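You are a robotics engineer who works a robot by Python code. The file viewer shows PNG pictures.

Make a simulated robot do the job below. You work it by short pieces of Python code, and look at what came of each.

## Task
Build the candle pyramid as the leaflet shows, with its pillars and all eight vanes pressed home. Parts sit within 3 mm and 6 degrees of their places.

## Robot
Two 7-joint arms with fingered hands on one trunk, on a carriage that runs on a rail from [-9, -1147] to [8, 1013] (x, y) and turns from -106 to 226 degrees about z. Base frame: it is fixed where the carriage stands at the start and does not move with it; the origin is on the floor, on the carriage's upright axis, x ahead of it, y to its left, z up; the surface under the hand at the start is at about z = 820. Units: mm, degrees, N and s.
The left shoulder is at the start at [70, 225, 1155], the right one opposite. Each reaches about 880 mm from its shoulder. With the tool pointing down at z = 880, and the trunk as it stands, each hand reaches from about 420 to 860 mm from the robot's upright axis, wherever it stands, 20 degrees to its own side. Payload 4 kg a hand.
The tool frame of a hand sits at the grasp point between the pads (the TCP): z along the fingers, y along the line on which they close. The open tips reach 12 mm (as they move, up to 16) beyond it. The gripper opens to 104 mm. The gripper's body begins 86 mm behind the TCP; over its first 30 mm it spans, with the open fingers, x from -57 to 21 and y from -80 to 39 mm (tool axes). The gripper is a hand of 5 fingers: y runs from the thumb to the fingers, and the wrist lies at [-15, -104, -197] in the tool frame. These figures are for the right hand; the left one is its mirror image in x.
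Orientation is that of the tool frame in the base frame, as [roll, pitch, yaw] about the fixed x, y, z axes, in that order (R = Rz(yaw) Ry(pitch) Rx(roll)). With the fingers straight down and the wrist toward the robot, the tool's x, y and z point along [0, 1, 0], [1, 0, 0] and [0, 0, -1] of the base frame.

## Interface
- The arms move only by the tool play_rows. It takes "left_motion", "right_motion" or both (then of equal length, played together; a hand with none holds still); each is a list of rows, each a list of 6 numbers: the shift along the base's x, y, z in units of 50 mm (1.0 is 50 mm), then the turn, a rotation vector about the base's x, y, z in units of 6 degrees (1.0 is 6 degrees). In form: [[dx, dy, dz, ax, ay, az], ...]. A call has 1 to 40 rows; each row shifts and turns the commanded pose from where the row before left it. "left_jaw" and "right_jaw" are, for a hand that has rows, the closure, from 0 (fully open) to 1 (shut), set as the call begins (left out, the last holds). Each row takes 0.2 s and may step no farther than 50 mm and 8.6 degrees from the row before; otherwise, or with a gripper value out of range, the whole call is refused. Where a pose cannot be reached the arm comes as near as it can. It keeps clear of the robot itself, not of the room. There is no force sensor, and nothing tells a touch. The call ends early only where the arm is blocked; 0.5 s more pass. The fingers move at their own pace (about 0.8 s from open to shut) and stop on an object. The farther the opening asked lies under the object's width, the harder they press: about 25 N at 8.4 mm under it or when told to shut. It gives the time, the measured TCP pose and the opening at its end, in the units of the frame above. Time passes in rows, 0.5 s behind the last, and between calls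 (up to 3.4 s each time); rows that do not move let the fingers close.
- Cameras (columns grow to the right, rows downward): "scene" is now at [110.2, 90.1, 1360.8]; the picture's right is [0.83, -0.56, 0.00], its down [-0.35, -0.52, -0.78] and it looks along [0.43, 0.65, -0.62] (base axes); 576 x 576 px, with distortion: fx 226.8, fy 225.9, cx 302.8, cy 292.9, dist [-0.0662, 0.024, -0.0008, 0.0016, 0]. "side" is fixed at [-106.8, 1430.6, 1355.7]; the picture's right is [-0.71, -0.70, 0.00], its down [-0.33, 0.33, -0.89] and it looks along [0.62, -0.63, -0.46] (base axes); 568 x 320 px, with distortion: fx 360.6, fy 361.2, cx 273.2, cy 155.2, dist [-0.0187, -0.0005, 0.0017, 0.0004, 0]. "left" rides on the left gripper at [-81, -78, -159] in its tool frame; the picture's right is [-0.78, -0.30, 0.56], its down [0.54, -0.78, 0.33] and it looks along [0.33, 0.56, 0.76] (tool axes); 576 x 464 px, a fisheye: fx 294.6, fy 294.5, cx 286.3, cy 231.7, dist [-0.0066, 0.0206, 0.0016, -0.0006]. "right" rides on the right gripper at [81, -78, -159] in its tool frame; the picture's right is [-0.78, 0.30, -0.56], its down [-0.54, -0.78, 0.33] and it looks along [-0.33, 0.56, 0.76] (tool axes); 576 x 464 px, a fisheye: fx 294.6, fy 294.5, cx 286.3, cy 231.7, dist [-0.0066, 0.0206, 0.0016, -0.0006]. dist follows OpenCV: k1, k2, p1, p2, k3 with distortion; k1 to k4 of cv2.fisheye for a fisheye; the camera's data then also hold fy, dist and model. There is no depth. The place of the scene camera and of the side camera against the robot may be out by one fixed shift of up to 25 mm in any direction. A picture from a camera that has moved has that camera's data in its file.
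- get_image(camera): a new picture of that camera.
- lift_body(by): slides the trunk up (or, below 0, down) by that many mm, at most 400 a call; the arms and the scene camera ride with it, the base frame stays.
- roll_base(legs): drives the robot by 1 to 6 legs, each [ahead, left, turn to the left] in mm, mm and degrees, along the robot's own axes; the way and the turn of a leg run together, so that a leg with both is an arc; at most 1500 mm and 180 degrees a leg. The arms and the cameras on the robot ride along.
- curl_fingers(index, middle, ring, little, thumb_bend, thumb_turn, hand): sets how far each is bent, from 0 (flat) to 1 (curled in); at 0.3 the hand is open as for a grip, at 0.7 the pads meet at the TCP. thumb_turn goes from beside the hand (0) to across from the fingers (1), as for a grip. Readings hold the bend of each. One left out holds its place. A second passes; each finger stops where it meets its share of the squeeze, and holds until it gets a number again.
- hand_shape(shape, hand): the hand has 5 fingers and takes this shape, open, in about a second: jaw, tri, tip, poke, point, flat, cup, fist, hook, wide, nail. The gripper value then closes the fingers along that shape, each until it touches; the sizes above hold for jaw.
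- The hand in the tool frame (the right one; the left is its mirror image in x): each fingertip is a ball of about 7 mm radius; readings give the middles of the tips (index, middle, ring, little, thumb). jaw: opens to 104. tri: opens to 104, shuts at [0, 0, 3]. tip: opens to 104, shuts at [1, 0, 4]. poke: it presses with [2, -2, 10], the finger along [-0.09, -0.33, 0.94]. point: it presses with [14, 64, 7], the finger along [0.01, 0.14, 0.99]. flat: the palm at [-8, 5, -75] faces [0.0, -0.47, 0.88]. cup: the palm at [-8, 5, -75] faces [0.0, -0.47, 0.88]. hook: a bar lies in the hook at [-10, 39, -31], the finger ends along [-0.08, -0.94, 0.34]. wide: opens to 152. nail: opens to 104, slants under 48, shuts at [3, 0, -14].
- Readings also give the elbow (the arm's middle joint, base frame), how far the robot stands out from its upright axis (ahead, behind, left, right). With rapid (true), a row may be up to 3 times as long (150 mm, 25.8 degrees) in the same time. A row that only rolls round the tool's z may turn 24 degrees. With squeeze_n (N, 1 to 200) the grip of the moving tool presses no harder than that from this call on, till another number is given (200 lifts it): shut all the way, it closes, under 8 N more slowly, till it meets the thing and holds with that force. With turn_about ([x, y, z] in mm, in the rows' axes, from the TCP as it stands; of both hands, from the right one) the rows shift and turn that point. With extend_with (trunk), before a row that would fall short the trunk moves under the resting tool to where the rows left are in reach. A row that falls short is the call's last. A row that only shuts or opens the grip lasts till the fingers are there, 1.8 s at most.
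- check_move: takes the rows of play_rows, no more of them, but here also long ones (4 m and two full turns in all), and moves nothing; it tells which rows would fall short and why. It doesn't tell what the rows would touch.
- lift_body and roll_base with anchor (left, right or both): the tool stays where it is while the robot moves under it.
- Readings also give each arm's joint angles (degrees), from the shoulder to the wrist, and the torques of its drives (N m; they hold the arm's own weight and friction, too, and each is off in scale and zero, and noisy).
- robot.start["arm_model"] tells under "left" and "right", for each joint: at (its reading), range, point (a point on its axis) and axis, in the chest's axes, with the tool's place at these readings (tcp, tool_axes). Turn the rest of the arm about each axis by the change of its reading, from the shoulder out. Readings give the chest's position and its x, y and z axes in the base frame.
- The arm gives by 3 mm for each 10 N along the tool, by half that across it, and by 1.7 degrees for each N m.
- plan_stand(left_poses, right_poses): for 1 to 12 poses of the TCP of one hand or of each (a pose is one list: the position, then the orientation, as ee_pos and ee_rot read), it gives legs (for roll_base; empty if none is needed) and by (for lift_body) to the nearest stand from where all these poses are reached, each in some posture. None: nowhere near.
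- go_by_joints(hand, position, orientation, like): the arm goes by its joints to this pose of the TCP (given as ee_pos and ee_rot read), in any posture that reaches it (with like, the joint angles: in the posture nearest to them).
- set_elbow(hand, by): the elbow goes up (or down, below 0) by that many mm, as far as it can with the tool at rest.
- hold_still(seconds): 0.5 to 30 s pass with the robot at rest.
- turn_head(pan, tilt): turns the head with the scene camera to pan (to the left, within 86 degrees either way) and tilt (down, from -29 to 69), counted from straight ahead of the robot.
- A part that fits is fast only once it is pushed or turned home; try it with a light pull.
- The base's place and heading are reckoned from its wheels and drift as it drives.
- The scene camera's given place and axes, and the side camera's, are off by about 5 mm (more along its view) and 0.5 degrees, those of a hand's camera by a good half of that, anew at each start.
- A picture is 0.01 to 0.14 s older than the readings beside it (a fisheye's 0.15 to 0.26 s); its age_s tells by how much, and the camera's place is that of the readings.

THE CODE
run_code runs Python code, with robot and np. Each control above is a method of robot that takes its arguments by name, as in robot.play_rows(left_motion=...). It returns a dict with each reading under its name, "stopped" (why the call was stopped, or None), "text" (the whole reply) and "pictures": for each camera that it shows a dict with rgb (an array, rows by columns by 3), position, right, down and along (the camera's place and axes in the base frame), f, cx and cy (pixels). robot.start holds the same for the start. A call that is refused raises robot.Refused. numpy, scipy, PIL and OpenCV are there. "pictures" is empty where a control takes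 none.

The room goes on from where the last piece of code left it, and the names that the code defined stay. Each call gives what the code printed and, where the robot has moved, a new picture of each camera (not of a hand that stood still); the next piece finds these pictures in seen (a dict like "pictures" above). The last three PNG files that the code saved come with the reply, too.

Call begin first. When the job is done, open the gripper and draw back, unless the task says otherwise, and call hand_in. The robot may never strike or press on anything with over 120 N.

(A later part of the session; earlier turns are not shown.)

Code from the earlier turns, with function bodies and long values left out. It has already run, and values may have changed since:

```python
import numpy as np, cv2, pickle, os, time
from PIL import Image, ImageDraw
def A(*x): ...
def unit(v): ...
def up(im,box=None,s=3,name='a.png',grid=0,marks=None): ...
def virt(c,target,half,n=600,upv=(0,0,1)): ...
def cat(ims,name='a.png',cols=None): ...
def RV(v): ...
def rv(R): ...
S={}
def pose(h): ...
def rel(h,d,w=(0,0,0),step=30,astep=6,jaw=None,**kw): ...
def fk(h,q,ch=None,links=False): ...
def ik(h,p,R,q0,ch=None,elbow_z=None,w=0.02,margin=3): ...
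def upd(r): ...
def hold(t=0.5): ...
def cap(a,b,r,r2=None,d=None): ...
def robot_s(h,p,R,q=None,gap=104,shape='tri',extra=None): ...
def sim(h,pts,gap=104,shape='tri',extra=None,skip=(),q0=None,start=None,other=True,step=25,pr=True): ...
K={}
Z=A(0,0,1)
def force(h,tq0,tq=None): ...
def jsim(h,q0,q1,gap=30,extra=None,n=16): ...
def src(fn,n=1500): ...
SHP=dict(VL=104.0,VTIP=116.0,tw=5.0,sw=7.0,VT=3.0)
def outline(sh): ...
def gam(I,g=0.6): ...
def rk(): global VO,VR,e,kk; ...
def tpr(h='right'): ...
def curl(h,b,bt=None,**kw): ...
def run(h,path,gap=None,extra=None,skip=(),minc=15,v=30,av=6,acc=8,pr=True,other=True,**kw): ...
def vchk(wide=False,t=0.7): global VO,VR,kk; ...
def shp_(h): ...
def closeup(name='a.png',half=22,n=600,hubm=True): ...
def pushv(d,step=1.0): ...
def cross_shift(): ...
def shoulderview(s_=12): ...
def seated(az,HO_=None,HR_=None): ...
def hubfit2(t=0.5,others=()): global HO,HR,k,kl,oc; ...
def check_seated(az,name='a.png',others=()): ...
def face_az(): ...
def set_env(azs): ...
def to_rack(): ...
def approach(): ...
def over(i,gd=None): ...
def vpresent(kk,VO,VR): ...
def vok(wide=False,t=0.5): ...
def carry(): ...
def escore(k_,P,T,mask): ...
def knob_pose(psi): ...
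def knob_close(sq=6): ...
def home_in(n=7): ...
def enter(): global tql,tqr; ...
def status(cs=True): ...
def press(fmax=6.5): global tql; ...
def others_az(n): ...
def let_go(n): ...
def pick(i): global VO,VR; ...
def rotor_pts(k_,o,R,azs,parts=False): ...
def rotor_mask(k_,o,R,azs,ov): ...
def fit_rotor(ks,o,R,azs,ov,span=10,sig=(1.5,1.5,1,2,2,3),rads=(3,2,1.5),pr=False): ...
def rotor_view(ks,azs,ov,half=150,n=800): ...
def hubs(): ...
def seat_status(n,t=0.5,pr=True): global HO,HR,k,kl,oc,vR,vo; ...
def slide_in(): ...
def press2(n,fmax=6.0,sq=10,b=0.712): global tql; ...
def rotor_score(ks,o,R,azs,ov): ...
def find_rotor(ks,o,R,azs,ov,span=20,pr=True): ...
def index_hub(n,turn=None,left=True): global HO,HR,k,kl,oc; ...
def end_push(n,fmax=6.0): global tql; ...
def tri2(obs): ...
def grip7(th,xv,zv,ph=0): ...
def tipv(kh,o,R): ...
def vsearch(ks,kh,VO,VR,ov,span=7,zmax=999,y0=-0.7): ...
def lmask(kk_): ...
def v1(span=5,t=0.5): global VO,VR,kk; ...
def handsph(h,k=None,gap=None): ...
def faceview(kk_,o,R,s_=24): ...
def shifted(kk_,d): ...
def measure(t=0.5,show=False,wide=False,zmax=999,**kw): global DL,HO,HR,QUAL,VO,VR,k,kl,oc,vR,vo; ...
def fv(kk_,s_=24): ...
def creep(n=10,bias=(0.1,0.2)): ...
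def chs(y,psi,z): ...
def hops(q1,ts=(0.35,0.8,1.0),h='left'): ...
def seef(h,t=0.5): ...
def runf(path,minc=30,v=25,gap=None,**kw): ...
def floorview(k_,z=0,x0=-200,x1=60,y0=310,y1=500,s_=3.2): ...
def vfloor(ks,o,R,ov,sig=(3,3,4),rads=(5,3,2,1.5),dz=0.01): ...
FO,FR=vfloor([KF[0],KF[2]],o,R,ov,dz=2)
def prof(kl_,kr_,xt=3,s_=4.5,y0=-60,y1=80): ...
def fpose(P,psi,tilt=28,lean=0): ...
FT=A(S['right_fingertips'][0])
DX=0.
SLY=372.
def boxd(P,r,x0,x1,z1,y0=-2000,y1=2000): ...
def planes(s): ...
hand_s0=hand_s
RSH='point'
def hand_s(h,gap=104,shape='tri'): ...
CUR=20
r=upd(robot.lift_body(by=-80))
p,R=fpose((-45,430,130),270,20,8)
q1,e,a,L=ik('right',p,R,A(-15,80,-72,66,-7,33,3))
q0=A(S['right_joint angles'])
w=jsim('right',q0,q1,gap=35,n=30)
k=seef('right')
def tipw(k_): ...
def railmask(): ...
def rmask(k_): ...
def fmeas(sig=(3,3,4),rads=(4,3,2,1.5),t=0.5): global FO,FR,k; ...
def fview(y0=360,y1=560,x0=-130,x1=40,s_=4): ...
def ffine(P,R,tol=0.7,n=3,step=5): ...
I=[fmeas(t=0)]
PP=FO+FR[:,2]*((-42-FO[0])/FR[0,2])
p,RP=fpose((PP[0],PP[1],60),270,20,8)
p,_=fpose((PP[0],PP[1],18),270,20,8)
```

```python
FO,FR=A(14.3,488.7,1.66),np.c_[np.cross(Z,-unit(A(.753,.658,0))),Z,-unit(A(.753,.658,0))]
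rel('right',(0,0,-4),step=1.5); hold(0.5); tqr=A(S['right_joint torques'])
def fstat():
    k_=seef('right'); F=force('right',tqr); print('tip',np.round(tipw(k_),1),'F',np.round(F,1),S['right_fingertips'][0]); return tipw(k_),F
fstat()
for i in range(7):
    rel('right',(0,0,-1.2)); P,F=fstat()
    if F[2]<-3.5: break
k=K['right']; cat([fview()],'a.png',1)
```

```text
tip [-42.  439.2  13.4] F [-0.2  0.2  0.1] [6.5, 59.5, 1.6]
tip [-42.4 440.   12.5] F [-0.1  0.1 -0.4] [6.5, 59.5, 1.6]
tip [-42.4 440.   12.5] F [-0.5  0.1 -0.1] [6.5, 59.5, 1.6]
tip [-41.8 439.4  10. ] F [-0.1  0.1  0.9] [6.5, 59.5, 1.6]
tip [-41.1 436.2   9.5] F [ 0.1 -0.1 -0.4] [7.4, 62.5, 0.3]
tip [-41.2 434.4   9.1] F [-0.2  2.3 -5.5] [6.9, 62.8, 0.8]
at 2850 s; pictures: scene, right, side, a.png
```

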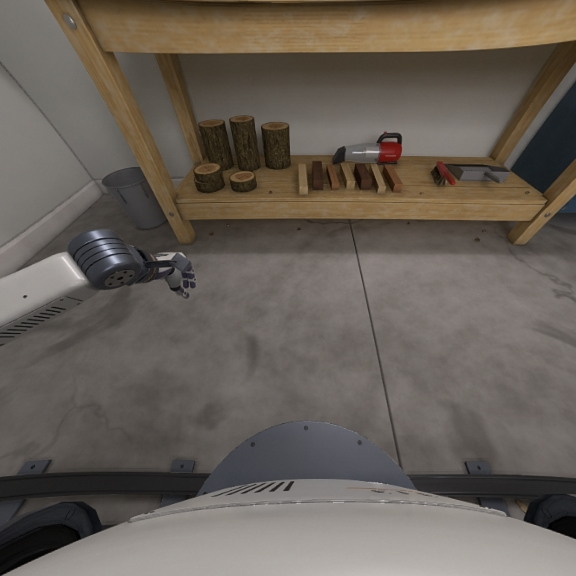

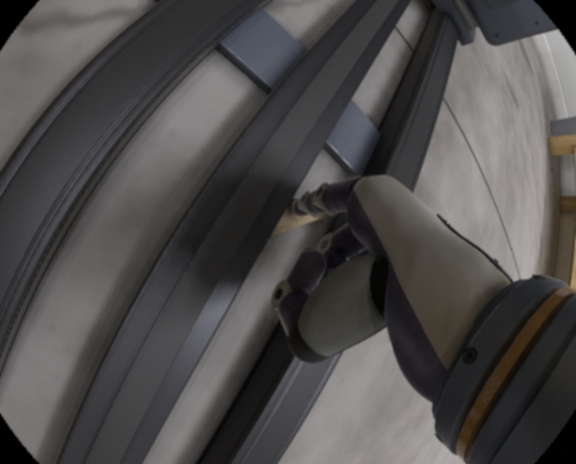

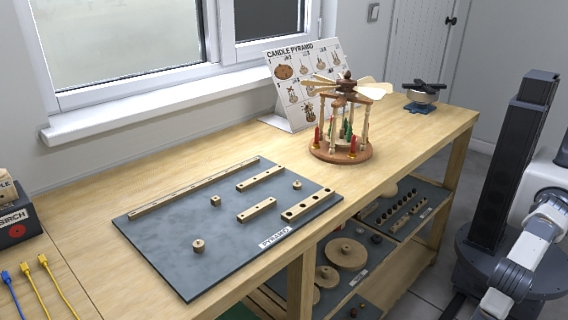

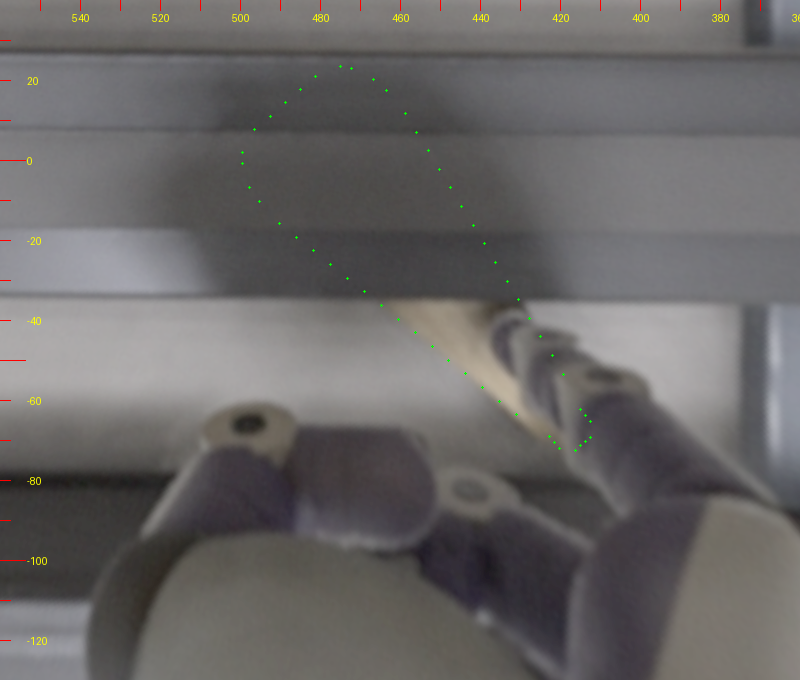

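```python
I=[]
rel('right',(-8,1,0),step=1.5); fstat(); k=K['right']; I.append(fview())
cat(I,'a.png',1)
```

```text
tip [-54.1 431.4   9.1] F [-1.   0.4 -1.9] [2.6, 67.7, -1.1]
at 2852 s; pictures: scene, right, side, a.png
```

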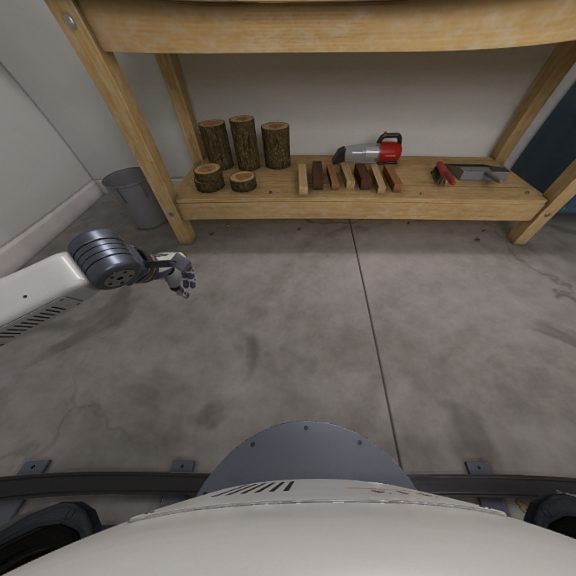

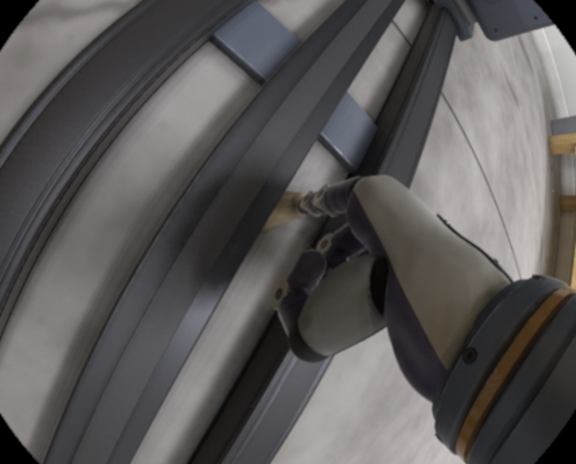

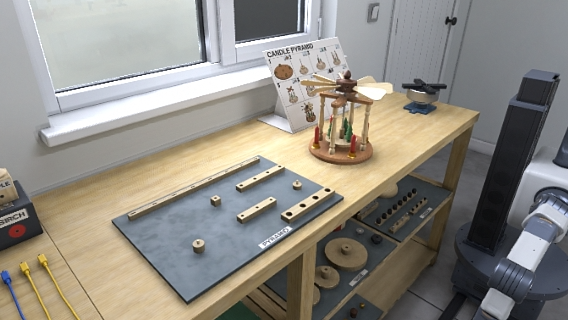

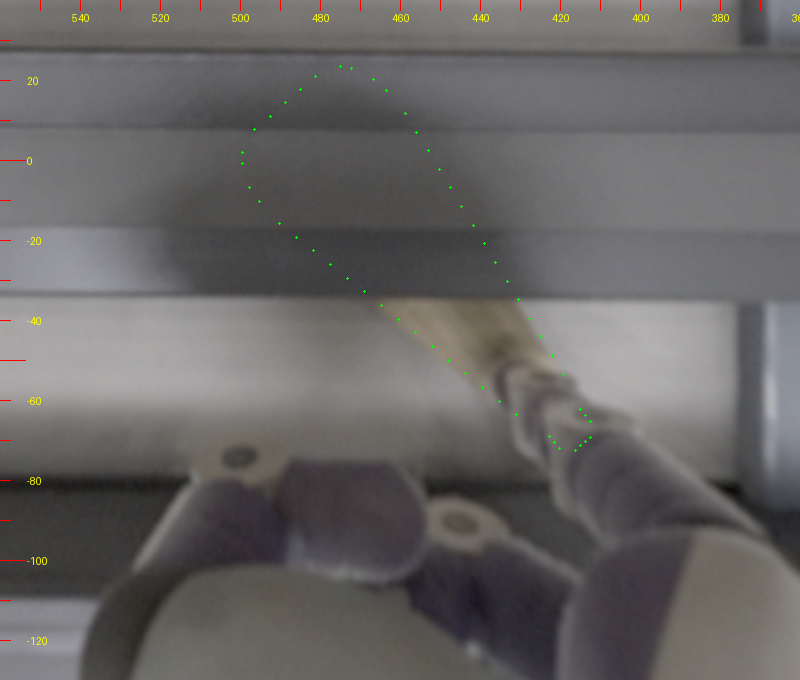

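```python
def hover(z=70,dy=-25):
    k_=seef('right',0); P=tipw(k_); rel('right',(0,0,12),step=3); 
    rel('right',(-50-P[0],0,28),step=8); rel('right',(0,dy,z-40-P[2]),step=12)
hover(); print(S['right_fingertips'][0]); cat([fmeas()],'a.png',1)
```

```text
[4.1, 63.4, -0.4]
fit [ 0.19  0.12 -0.35  0.  ] sd [0.43 0.41 0.52 0.01] n 25 med 0.12
vane end [ 14.8 488.5   1.7] tip [-70.9 414.5   1.7] dir 40.8 | finger [-47.2 410.8  69.3]
at 2857 s; pictures: scene, right, side, a.png
```

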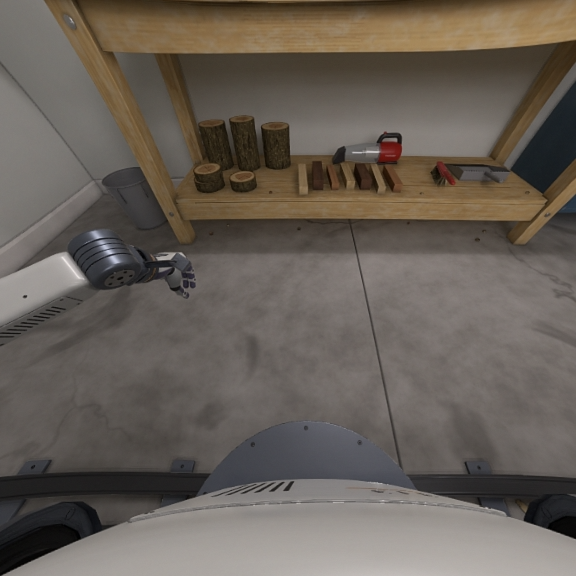

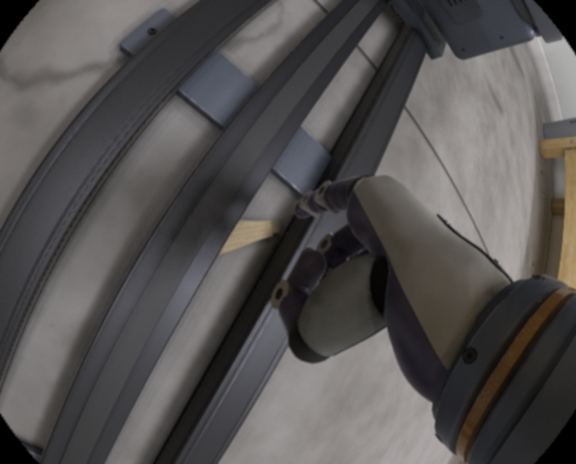

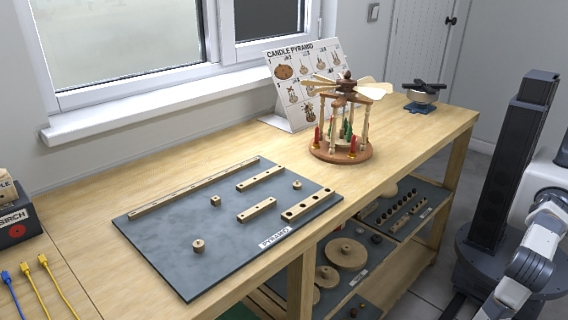

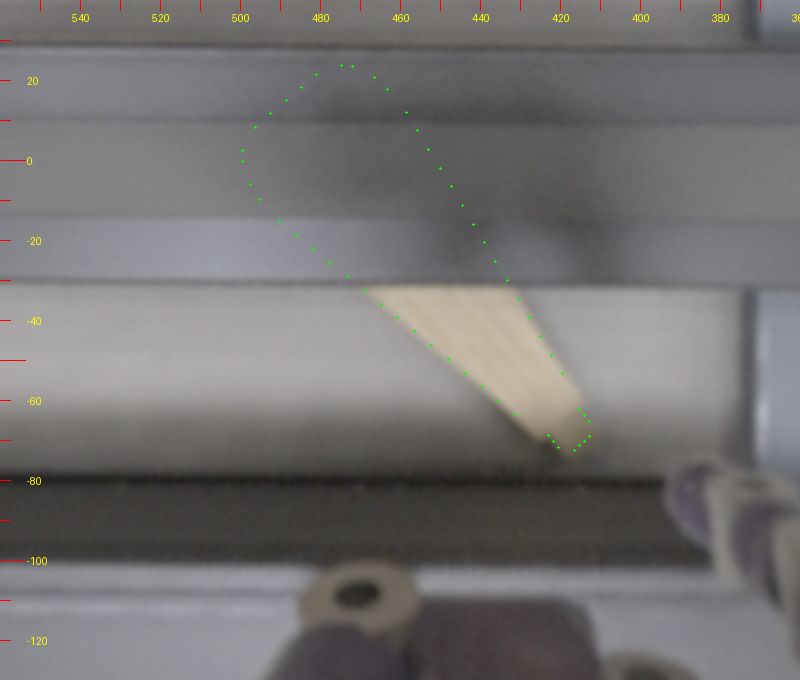

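```python
rel('right',(0,0,40),step=10)
upd(robot.curl_fingers(hand='right',index=0.15)); hold(0.5); print(S['right_fingertips'],S['right_bend']); FT=A(S['right_fingertips'][0])
k=seef('right'); v=virt(k,k['p']+k['R']@A(6,65,-30),60,800,upv=-k['R'][:,2]); gam(up(v,None,1,None),0.7).save('a.png')
```

```text
[[8.8, 79.3, -8.3], [-9.6, -6.6, -58.3], [-25.6, -9.2, -61.3], [-38.0, -9.9, -66.6], [7.4, -2.0, -41.4]] [0.15, 1.0, 1.0, 1.0, 1.0, 0.98]
at 2860 s; pictures: scene, right, side, a.png
```

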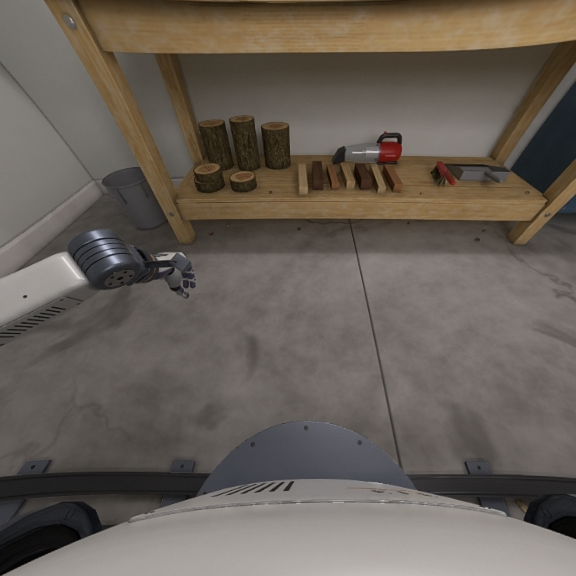

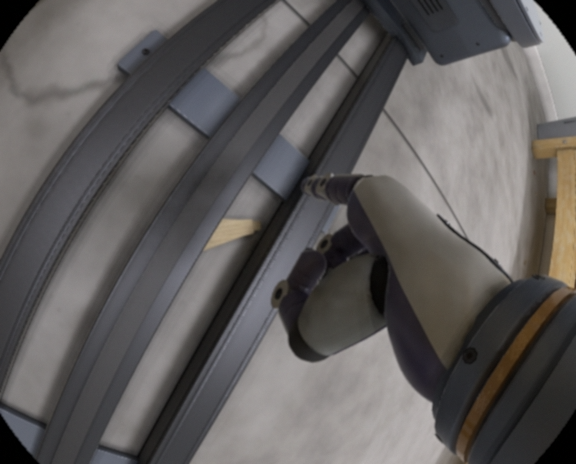

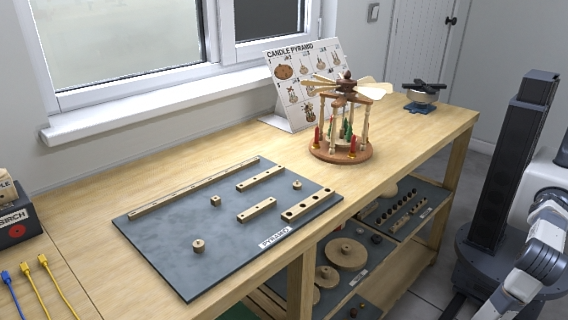

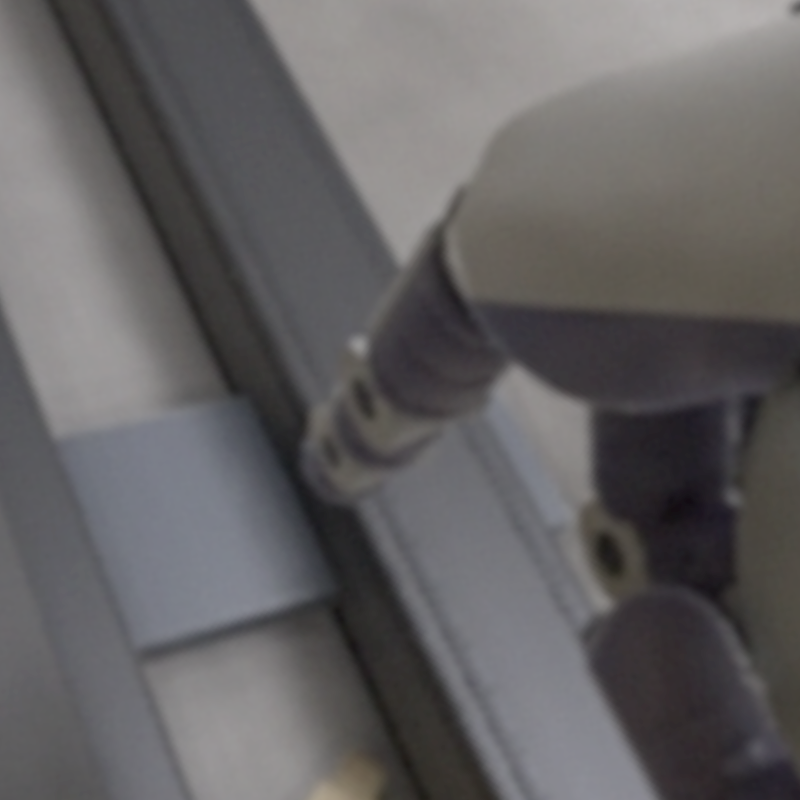

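```python
hand_s1=hand_s
def hand_s(h,gap=104,shape='tri'):
    o=hand_s1(h,gap,shape)
    if h=='right' and RSH=='point':
        cur=[np.vstack([cap((x,25,-80),(x,py,pz),10,8),cap((x,py,pz),(x,py-26,pz-2),8),cap((x,py-26,pz-2),(x,-6,-55),7.5)]) for x,py,pz in ((-10,CUR,-32),(-26,CUR-2,-36),(-40,CUR-4,-44))]
        M=A(6,31,-86); o['fing']=np.vstack([cap(FT,FT+(M-FT)*0.45+A(0,3,0),7,8.5),cap(FT+(M-FT)*0.45+A(0,3,0),M,8.5,11)]+cur)
    return o
PP=FO+FR[:,2]*((-42-FO[0])/FR[0,2])
p,RP=fpose((PP[0],PP[1]+1,70),242,8,0)
sim('right',[(p,RP),(p-A(0,0,61),RP),(p-A(22,0,61),RP)],skip=('floor',))
runf([(p,RP)],minc=10,v=12,av=3,pr=False); ffine((PP[0],PP[1]+1,60),RP); I=[fmeas(t=0)]
p,_=fpose((PP[0],PP[1]+1,16),242,8,0); runf([(p,RP)],minc=3,v=6,acc=2,pr=False); ffine((PP[0],PP[1]+1,14),RP,step=2)
tqr=A(S['right_joint torques']); y0=S['right_fingertips'][0][1]
for i in range(7):
    rel('right',(0,0,-1.2)); P,F=fstat()
    if F[2]<-2.5 or S['right_fingertips'][0][1]>y0+3: break
k=K['right']; I.append(fview()); cat(I,'a.png')
```

```text
[-12. 515.  73.] q [-29.  81. -71.  54.  25.  58.   4.] mg 36  elb [-46. 425. 552.] | fing-rail 39; fing-strip 41; thumb-strip 69
[-12. 515.  12.] q [-21.  67. -72.  34.  15.  62.  10.] mg 32  elb [-28. 398. 476.] | fing-strip 8; thumb-strip 8; fing-rail 16
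[-34. 515.  12.] q [-18.  68. -73.  36.  13.  61.  12.] mg 34  elb [-37. 400. 480.] | fing-rail 3; thumb-strip 8; fing-strip 20
ffine 1 [-42.5 440.2  60.3] err [ 0.5  0.2 -0.3]
fit [-1.46 -0.12  0.6   0.  ] sd [0.43 0.43 0.59 0.01] n 23 med 0.15
vane end [ 12.8 489.    1.7] tip [-72.1 414.1   1.7] dir 41.4 | finger [-42.5 440.2  60.3]
ffine 3 [-42.7 440.   14.3] err [ 0.7  0.4 -0.3]
tip [-42.8 440.6  13.1] F [0.  0.3 0.9] [8.8, 79.3, -8.3]
tip [-42.7 440.4  12. ] F [0.1 0.2 0.6] [8.8, 79.3, -8.3]
tip [-42.8 440.3  10.9] F [0.  0.1 0.1] [8.8, 79.3, -8.3]
tip [-43.  440.5   9.4] F [ 0.1 -0.1 -0.4] [8.8, 79.3, -8.3]
tip [-43.9 438.6   9.3] F [0.4 0.5 0.5] [8.9, 81.3, -9.4]
tip [-43.1 440.3   8.8] F [-0.2  0.1 -2.3] [8.9, 79.7, -8.7]
tip [-43.3 441.2   6.2] F [ 1.1  3.2 -6.2] [7.8, 78.1, -6.5]
at 2878 s; pictures: scene, right, side, a.png
```

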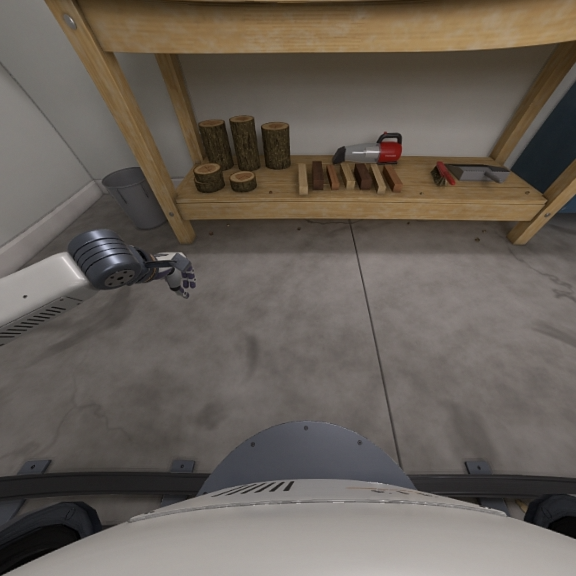

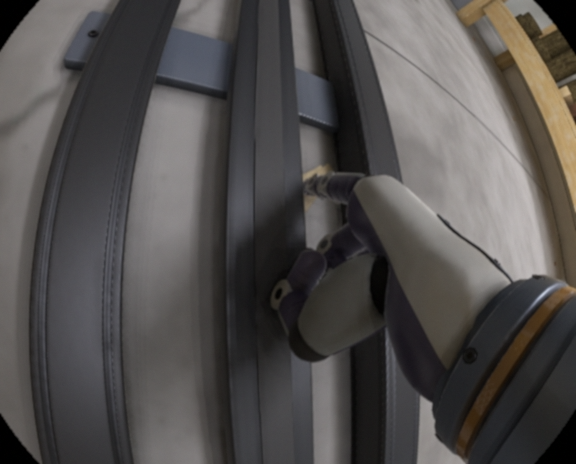

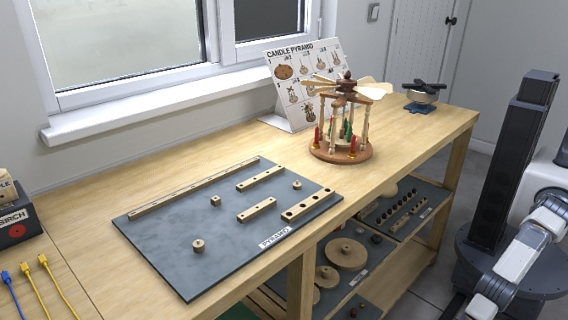

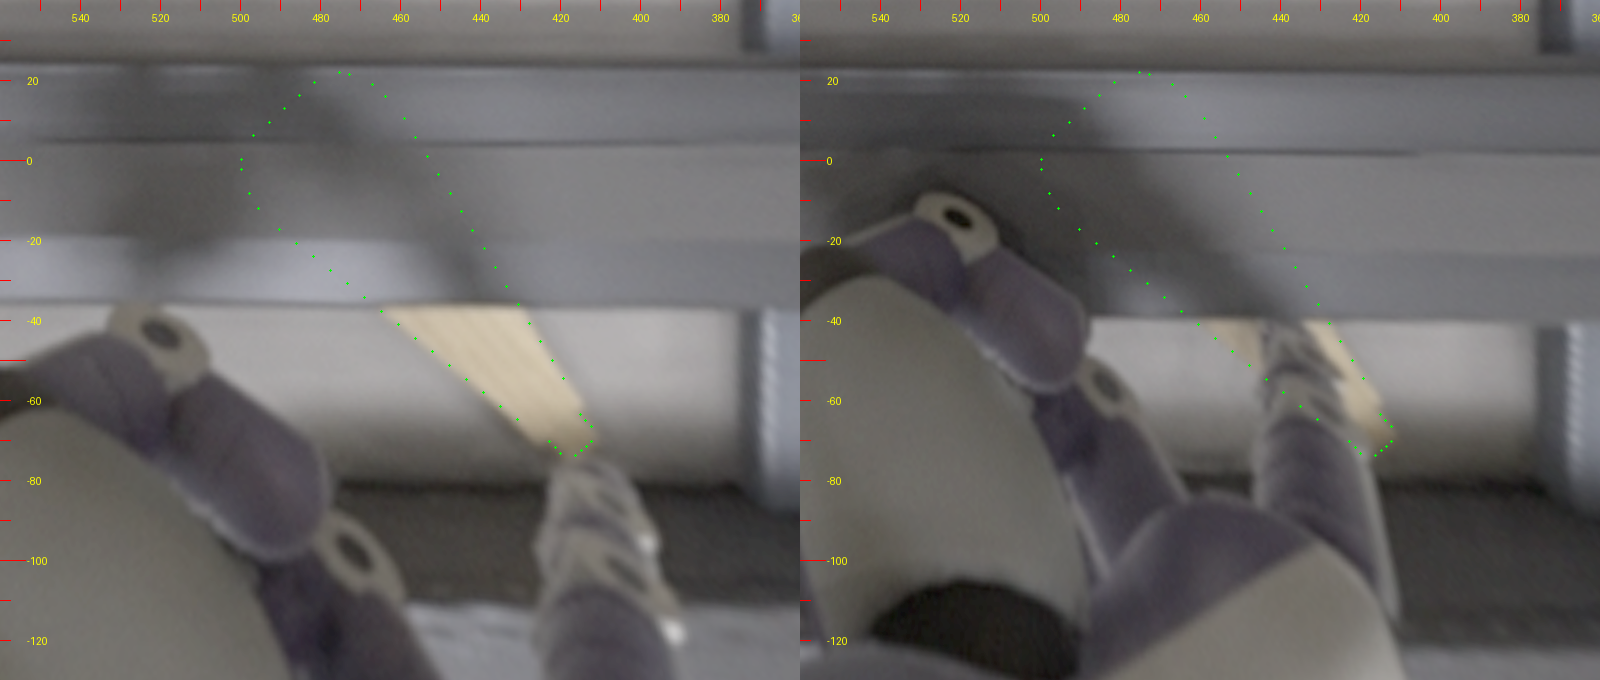

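```python
rel('right',(0,0,1.5)); fstat()
rel('right',(-7,0,0),step=1.5); fstat(); k=K['right']; cat([fview(y0=380,y1=520,x0=-110,x1=0,s_=7)],'a.png',1)
```

```text
tip [-45.5 434.2   9.8] F [-0.2  0.4 -0. ] [8.9, 85.6, -12.6]
tip [-48.1 439.7   9.2] F [ 0.1  1.1 -0.7] [10.6, 80.2, -9.4]
at 2881 s; pictures: scene, right, side, a.png
```

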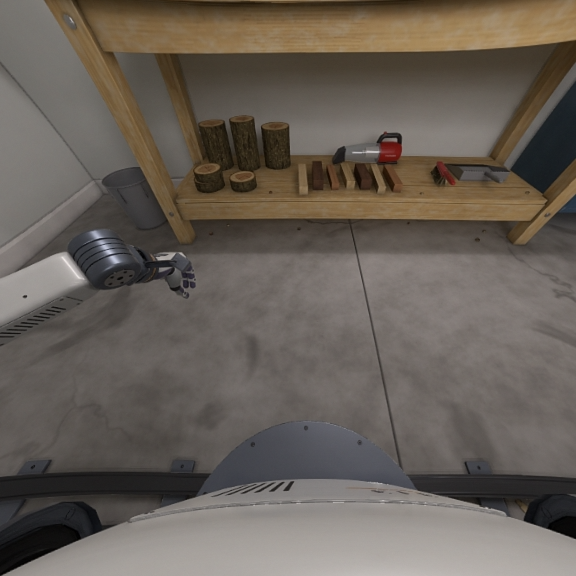

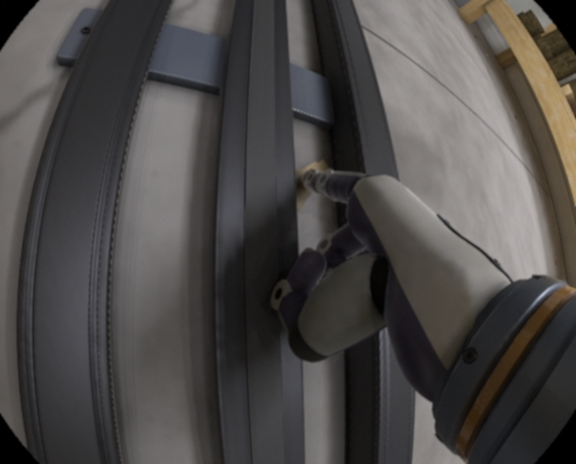

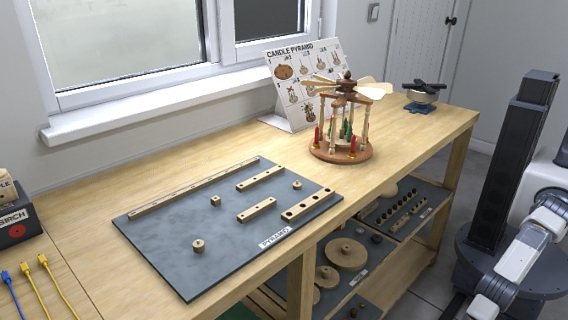

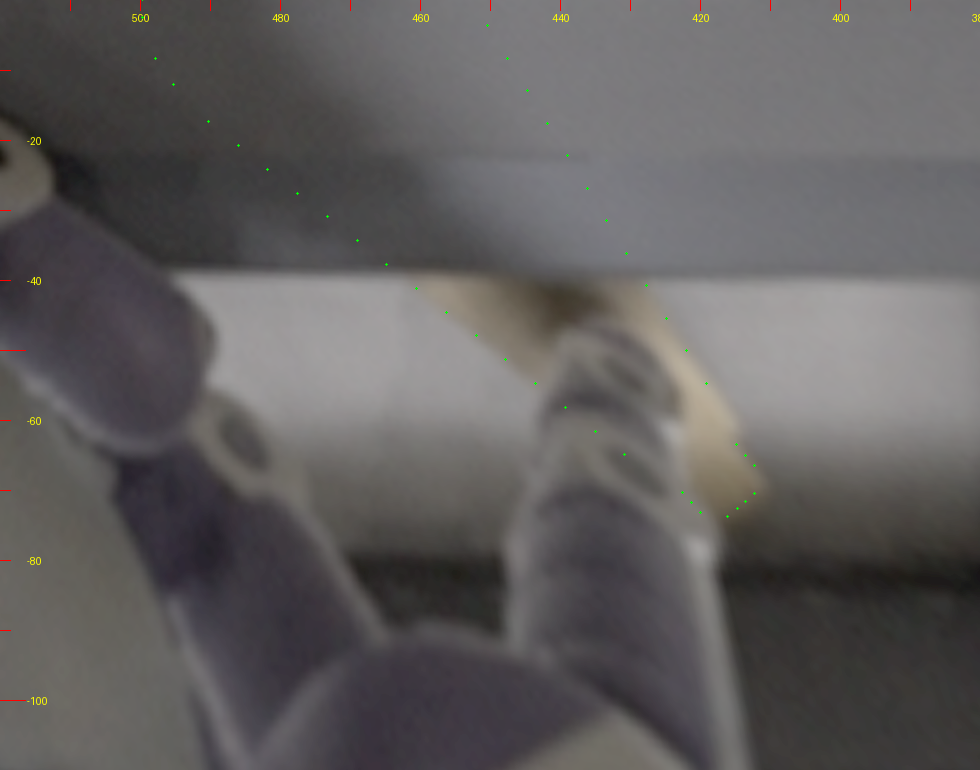

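```python
for n in ['runf','fpose','ffine','fstat','tipw','fmeas','fview','floorview','vfloor','hover']:
    try:
        src(n)
    except Exception as e:
        print(n,'ERR',e)
```

```text
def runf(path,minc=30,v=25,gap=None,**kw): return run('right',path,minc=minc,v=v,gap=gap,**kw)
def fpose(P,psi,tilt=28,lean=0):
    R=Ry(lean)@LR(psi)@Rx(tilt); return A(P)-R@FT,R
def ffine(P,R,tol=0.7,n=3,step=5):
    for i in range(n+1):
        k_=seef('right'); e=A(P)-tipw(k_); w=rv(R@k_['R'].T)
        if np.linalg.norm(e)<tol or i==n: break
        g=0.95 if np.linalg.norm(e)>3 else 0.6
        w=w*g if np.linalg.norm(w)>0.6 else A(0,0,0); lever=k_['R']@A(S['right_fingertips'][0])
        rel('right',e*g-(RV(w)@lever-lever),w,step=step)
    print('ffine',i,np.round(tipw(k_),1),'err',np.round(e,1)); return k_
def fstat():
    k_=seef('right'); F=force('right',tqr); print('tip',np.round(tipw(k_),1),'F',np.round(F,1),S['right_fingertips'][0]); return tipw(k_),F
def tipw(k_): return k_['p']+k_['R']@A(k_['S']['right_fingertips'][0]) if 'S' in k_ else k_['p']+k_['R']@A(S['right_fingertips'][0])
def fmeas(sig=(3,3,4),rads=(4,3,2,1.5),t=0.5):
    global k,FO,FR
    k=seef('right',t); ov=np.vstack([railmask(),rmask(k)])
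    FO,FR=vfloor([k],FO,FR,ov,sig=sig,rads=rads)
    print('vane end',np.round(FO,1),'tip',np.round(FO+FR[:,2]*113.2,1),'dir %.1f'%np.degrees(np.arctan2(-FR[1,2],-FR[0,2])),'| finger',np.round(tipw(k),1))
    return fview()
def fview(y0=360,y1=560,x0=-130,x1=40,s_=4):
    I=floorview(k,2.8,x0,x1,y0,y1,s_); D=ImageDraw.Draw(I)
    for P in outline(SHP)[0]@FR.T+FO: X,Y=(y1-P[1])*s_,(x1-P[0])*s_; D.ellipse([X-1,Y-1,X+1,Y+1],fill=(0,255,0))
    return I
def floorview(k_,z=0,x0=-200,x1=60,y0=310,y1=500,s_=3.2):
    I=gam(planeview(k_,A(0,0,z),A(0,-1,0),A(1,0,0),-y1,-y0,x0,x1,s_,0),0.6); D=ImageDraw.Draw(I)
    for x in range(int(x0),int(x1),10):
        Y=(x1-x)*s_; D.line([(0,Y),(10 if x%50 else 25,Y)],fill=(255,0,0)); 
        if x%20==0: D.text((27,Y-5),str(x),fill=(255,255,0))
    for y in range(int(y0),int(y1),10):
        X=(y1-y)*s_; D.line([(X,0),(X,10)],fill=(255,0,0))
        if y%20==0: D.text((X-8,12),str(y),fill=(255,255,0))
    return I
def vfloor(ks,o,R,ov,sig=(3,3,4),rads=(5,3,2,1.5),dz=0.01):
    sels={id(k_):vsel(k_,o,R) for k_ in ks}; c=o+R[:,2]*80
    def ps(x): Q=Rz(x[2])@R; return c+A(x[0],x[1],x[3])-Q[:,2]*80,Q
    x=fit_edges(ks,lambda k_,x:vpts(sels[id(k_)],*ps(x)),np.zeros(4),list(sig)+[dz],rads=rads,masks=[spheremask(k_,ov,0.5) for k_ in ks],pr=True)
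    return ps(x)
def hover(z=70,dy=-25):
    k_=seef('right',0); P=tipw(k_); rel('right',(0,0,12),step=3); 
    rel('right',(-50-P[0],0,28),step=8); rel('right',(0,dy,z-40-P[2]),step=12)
at 2881 s; pictures: none, as the robot has not moved
```

```python
hover(80,-20)
k=seef('right',0.5); print(np.round(tipw(k),1))
I=fmeas(); I.save('a.png')
print(S['chest'] if 'chest' in S else list(S.keys()))
print(SHP)
```

```text
[-52.7 420.3  78.3]
fit [ 0.3   0.76 -0.22 -0.  ] sd [0.4  0.39 0.57 0.01] n 24 med 0.11
vane end [ 13.3 489.5   1.7] tip [-71.9 415.    1.7] dir 41.2 | finger [-52.7 420.6  78.2]
['stopped', 'time', 'left_ee_pos', 'left_ee_rot', 'left_finger_gap', 'left_shape', 'left_bend', 'left_fingertips', 'left_joint angles', 'left_joint torques', 'left_elbow', 'right_ee_pos', 'right_ee_rot', 'right_finger_gap', 'right_shape', 'right_bend', 'right_fingertips', 'right_joint angles', 'right_joint torques', 'right_elbow', 'trunk travel left (down, up)', 'robot x, y, heading', 'stands out', 'chest position', 'chest axes', 'head pan, tilt', 'arm_model', "left joints allow a turn about the tool's z of", "right joints allow a turn about the tool's z of", 'taken', 'right hand out of reach, approached as far as the arm can']
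{'VL': 103.3, 'VTIP': 113.2, 'tw': 5.1, 'sw': 7.0, 'VT': 2.7}
at 2886 s; pictures: scene, right, side, a.png
```

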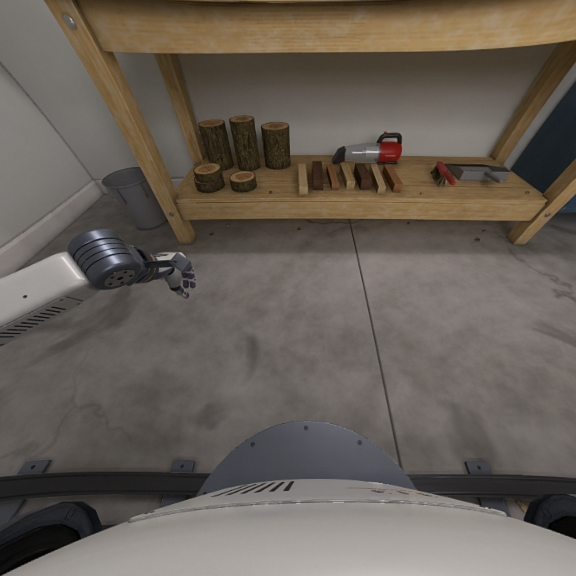

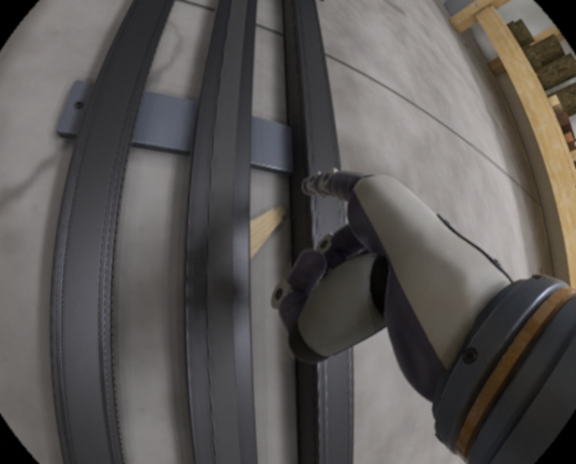

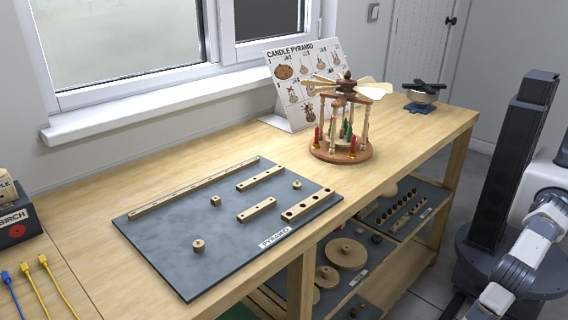

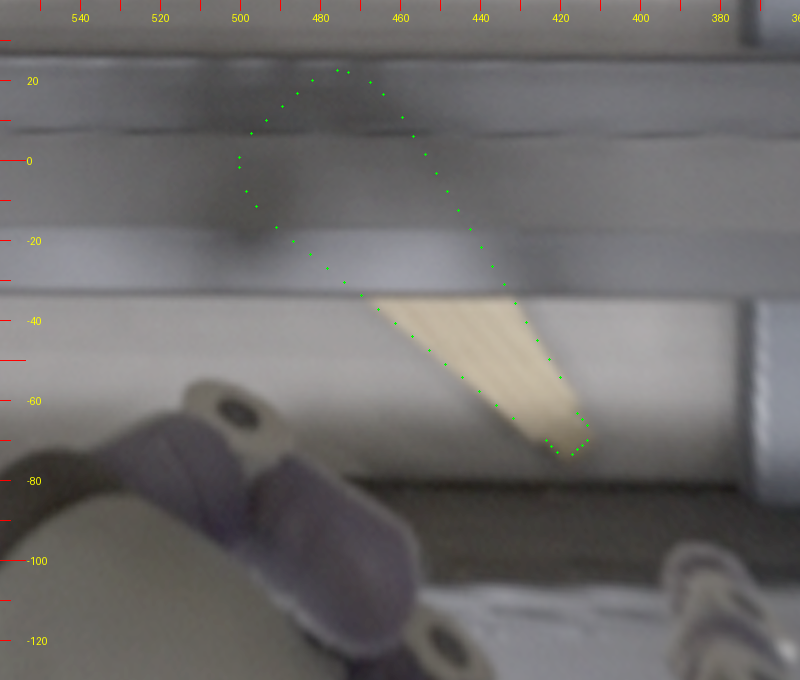

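```python
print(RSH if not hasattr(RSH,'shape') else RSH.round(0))
for n in ['hand_s','prof','rmask','railmask','planes','run','sim','rel','force','curl','grip']:
    try:
        src(n)
    except Exception as e:
        print(n,'ERR',e)
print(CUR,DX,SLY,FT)
```

```text
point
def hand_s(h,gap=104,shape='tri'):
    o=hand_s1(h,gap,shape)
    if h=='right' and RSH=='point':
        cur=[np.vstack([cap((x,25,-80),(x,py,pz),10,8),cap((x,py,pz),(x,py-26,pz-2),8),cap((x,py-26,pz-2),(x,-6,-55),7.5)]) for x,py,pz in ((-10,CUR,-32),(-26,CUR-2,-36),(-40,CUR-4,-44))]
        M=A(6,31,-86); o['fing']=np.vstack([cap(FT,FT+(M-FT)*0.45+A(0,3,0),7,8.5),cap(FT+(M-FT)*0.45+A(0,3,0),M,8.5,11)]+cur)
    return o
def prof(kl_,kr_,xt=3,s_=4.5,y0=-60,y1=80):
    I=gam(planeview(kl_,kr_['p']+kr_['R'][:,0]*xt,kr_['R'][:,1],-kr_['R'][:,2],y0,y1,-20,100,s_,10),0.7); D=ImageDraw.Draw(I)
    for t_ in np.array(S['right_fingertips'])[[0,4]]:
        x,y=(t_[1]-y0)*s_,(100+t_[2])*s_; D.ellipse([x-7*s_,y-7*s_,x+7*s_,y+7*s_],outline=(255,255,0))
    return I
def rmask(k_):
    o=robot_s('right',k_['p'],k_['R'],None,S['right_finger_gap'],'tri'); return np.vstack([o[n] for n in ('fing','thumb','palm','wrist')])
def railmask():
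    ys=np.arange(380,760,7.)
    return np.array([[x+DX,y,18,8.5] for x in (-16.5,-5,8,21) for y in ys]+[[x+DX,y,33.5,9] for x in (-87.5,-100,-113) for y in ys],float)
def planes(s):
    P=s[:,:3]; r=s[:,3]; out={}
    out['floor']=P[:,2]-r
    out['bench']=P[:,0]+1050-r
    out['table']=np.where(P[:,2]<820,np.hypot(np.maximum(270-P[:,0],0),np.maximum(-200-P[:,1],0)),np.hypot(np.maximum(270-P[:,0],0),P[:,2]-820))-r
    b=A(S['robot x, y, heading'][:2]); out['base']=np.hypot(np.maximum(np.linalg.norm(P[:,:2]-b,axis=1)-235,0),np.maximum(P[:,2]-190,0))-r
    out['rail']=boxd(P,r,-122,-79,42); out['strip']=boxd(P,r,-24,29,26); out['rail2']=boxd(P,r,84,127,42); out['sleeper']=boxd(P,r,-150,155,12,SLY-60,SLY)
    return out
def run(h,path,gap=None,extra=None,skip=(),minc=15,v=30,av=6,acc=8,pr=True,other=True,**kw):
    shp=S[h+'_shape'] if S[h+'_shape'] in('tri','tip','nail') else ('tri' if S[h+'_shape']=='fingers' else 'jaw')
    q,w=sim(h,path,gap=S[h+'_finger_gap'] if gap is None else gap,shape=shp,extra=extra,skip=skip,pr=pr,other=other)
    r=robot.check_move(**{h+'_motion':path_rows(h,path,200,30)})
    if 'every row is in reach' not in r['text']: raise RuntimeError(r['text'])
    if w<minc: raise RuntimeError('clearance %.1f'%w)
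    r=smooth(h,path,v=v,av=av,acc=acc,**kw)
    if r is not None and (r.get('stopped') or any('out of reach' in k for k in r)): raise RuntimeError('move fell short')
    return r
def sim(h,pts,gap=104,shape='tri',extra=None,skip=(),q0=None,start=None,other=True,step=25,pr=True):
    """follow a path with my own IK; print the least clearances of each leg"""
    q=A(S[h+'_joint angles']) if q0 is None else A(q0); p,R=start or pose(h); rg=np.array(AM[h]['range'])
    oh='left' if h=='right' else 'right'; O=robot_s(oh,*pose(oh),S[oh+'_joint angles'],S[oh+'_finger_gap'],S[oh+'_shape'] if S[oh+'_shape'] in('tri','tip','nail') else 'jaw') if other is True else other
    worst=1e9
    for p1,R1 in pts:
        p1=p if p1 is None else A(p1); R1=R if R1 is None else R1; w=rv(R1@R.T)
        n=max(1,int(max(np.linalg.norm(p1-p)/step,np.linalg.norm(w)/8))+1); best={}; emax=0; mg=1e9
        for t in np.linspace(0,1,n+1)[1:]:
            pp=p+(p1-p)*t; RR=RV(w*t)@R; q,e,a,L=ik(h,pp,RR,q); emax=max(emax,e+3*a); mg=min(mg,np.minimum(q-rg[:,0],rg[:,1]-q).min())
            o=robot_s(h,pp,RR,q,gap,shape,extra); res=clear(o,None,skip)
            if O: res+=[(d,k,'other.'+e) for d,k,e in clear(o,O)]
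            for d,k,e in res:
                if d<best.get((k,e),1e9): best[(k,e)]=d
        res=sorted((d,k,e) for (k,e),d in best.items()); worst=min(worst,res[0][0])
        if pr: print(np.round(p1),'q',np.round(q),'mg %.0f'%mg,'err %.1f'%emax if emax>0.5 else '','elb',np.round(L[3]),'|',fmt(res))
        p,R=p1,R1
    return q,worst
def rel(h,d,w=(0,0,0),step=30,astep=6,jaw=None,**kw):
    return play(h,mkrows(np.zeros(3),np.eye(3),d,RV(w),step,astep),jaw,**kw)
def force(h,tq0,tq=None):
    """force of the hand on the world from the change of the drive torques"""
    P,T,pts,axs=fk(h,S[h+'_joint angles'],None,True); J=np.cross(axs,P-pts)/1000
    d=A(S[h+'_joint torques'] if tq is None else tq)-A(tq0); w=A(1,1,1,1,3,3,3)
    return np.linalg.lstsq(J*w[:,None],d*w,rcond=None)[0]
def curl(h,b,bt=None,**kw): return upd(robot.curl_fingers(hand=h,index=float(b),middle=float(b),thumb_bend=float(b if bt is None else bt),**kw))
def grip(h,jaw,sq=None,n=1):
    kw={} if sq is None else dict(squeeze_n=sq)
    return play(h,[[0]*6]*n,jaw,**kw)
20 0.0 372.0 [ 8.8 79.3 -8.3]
at 2886 s; pictures: none, as the robot has not moved
```

```python
ol=outline(SHP)[0]; print(np.round(ol[:,[0,1,2]],1).tolist()[:60])
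print(np.round(FR,2))
RP=fpose(A(0,0,0),242,8)[1]
print(np.round(rv(RP@pose('right')[1].T),1))
q,w=sim('right',[fpose(A(-40,416,50),242,8),fpose(A(-39,416,8),242,8),fpose(A(-55,440,8),242,8)],gap=S['right_finger_gap'],shape='tri')
```

```text
[[-10.1, 0.0, 0.0], [-5.0, 0.0, 0.0], [0.0, 0.0, 0.0], [5.0, 0.0, 0.0], [10.1, 0.0, 0.0], [-16.4, 0.0, 2.4], [-18.1, 0.0, 4.4], [-20.5, 0.0, 10.0], [-21.2, 0.0, 14.4], [-20.9, 0.0, 21.8], [-20.0, 0.0, 27.2], [-19.0, 0.0, 32.5], [-18.1, 0.0, 37.9], [-17.2, 0.0, 43.3], [-16.2, 0.0, 48.6], [-15.3, 0.0, 54.0], [-14.3, 0.0, 59.3], [-13.4, 0.0, 64.7], [-12.5, 0.0, 70.1], [-11.5, 0.0, 75.4], [-10.6, 0.0, 80.8], [-9.6, 0.0, 86.1], [-8.7, 0.0, 91.5], [-7.8, 0.0, 96.9], [-5.1, 0.0, 106.3], [-5.1, 0.0, 108.2], [-5.1, 0.0, 110.2], [16.4, 0.0, 2.4], [18.1, 0.0, 4.4], [20.5, 0.0, 10.0], [21.2, 0.0, 14.4], [20.9, 0.0, 21.8], [20.0, 0.0, 27.2], [19.0, 0.0, 32.5], [18.1, 0.0, 37.9], [17.2, 0.0, 43.3], [16.2, 0.0, 48.6], [15.3, 0.0, 54.0], [14.3, 0.0, 59.3], [13.4, 0.0, 64.7], [12.5, 0.0, 70.1], [11.5, 0.0, 75.4], [10.6, 0.0, 80.8], [9.6, 0.0, 86.1], [8.7, 0.0, 91.5], [7.8, 0.0, 96.9], [5.1, 0.0, 106.3], [5.1, 0.0, 108.2], [5.1, 0.0, 110.2], [-2.6, 0.0, 113.2], [-0.8, 0.0, 113.2], [0.8, 0.0, 113.2], [2.6, 0.0, 113.2]]
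[[ 0.66  0.   -0.75]
 [-0.75  0.   -0.66]
 [ 0.    1.    0.  ]]
[ 0.1  0.2 -0.2]
[-10. 490.  53.] q [-28.  79. -72.  57.  26.  54.   2.] mg 38  elb [-44. 423. 545.] | fing-strip 22; fing-rail 33; fing-floor 43
[ -9. 490.  11.] q [-23.  70. -72.  45.  20.  56.   6.] mg 41  elb [-31. 407. 496.] | fing-floor 1; fing-strip 5; thumb-strip 7
[-25. 514.  11.] q [-18.  67. -74.  35.  15.  61.  11.] mg 33  elb [-35. 399. 477.] | fing-floor 1; fing-rail 5; thumb-strip 7
at 2886 s; pictures: none, as the robot has not moved
```

```python
from scipy.spatial import ConvexHull
def vpoly(o=None,R=None):
    o=FO if o is None else o; R=FR if R is None else R
    P=outline(SHP)[0]; r=P[P[:,0]>0]; r=r[np.argsort(r[:,2]+np.where(r[:,2]<1,r[:,0]*1e-3,0)-np.where(r[:,2]>113,r[:,0]*1e-3,0))]
    r=np.vstack([r[r[:,2]<100],[[7.0,0,102.5],[5.1,0,103.3]],r[r[:,2]>100]])
    Q=np.vstack([r,(r*A(-1,1,1))[::-1]]); return (Q@R.T+o)[:,:2]
def vdist(P,o=None,R=None):
    Q=vpoly(o,R); a=Q; b=np.roll(Q,-1,0); d=b-a; t=np.clip(((P[:2]-a)*d).sum(1)/(d*d).sum(1),0,1); c=a+d*t[:,None]; e=np.linalg.norm(c-P[:2],axis=1); i=e.argmin()
    return e[i],c[i]
for P in [A(-39,416,7),A(-39,419,7),A(-39,422,7)]: print(P,vdist(P))
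runf([fpose(A(-39.5,415,50),242,8),fpose(A(-39.5,415,16),242,8)],minc=3)
k=ffine(A(-39.5,415,14),RP)
rel('right',(0,0,-3),step=1.5); k=seef('right'); tqr=list(S['right_joint torques']); fstat()
rel('right',(0,0,-2),step=1); fstat()
I=fmeas(); I.save('a.png')
```

```text
[-39. 416.   7.] (np.float64(11.345679155868071), array([-44.89, 425.7 ]))
[-39. 419.   7.] (np.float64(8.780898104979705), array([-43.56, 426.51]))
[-39. 422.   7.] (np.float64(6.216117054091292), array([-42.22, 427.31]))
[-10. 489.  53.] q [-28.  79. -72.  58.  26.  54.   2.] mg 38  elb [-44. 423. 545.] | fing-strip 22; fing-rail 33; fing-floor 43
[-10. 489.  19.] q [-24.  72. -72.  48.  21.  55.   5.] mg 40  elb [-33. 411. 507.] | fing-strip 6; fing-floor 9; thumb-strip 15
ffine 3 [-39.8 415.7  14.4] err [ 0.3 -0.7 -0.4]
tip [-39.5 414.4  10.4] F [-0.1 -0.1 -0.4] [8.3, 80.4, -8.7]
tip [-39.7 415.1   9.2] F [-0.1 -0.4 -1.2] [8.3, 80.4, -8.7]
fit [-0.08 -0.06 -0.34 -0.  ] sd [0.76 0.76 0.6  0.01] n 15 med 0.09
vane end [ 13.5 489.1   1.7] tip [-72.1 415.    1.7] dir 40.8 | finger [-39.7 415.    9.2]
at 2894 s; pictures: scene, right, side, a.png
```

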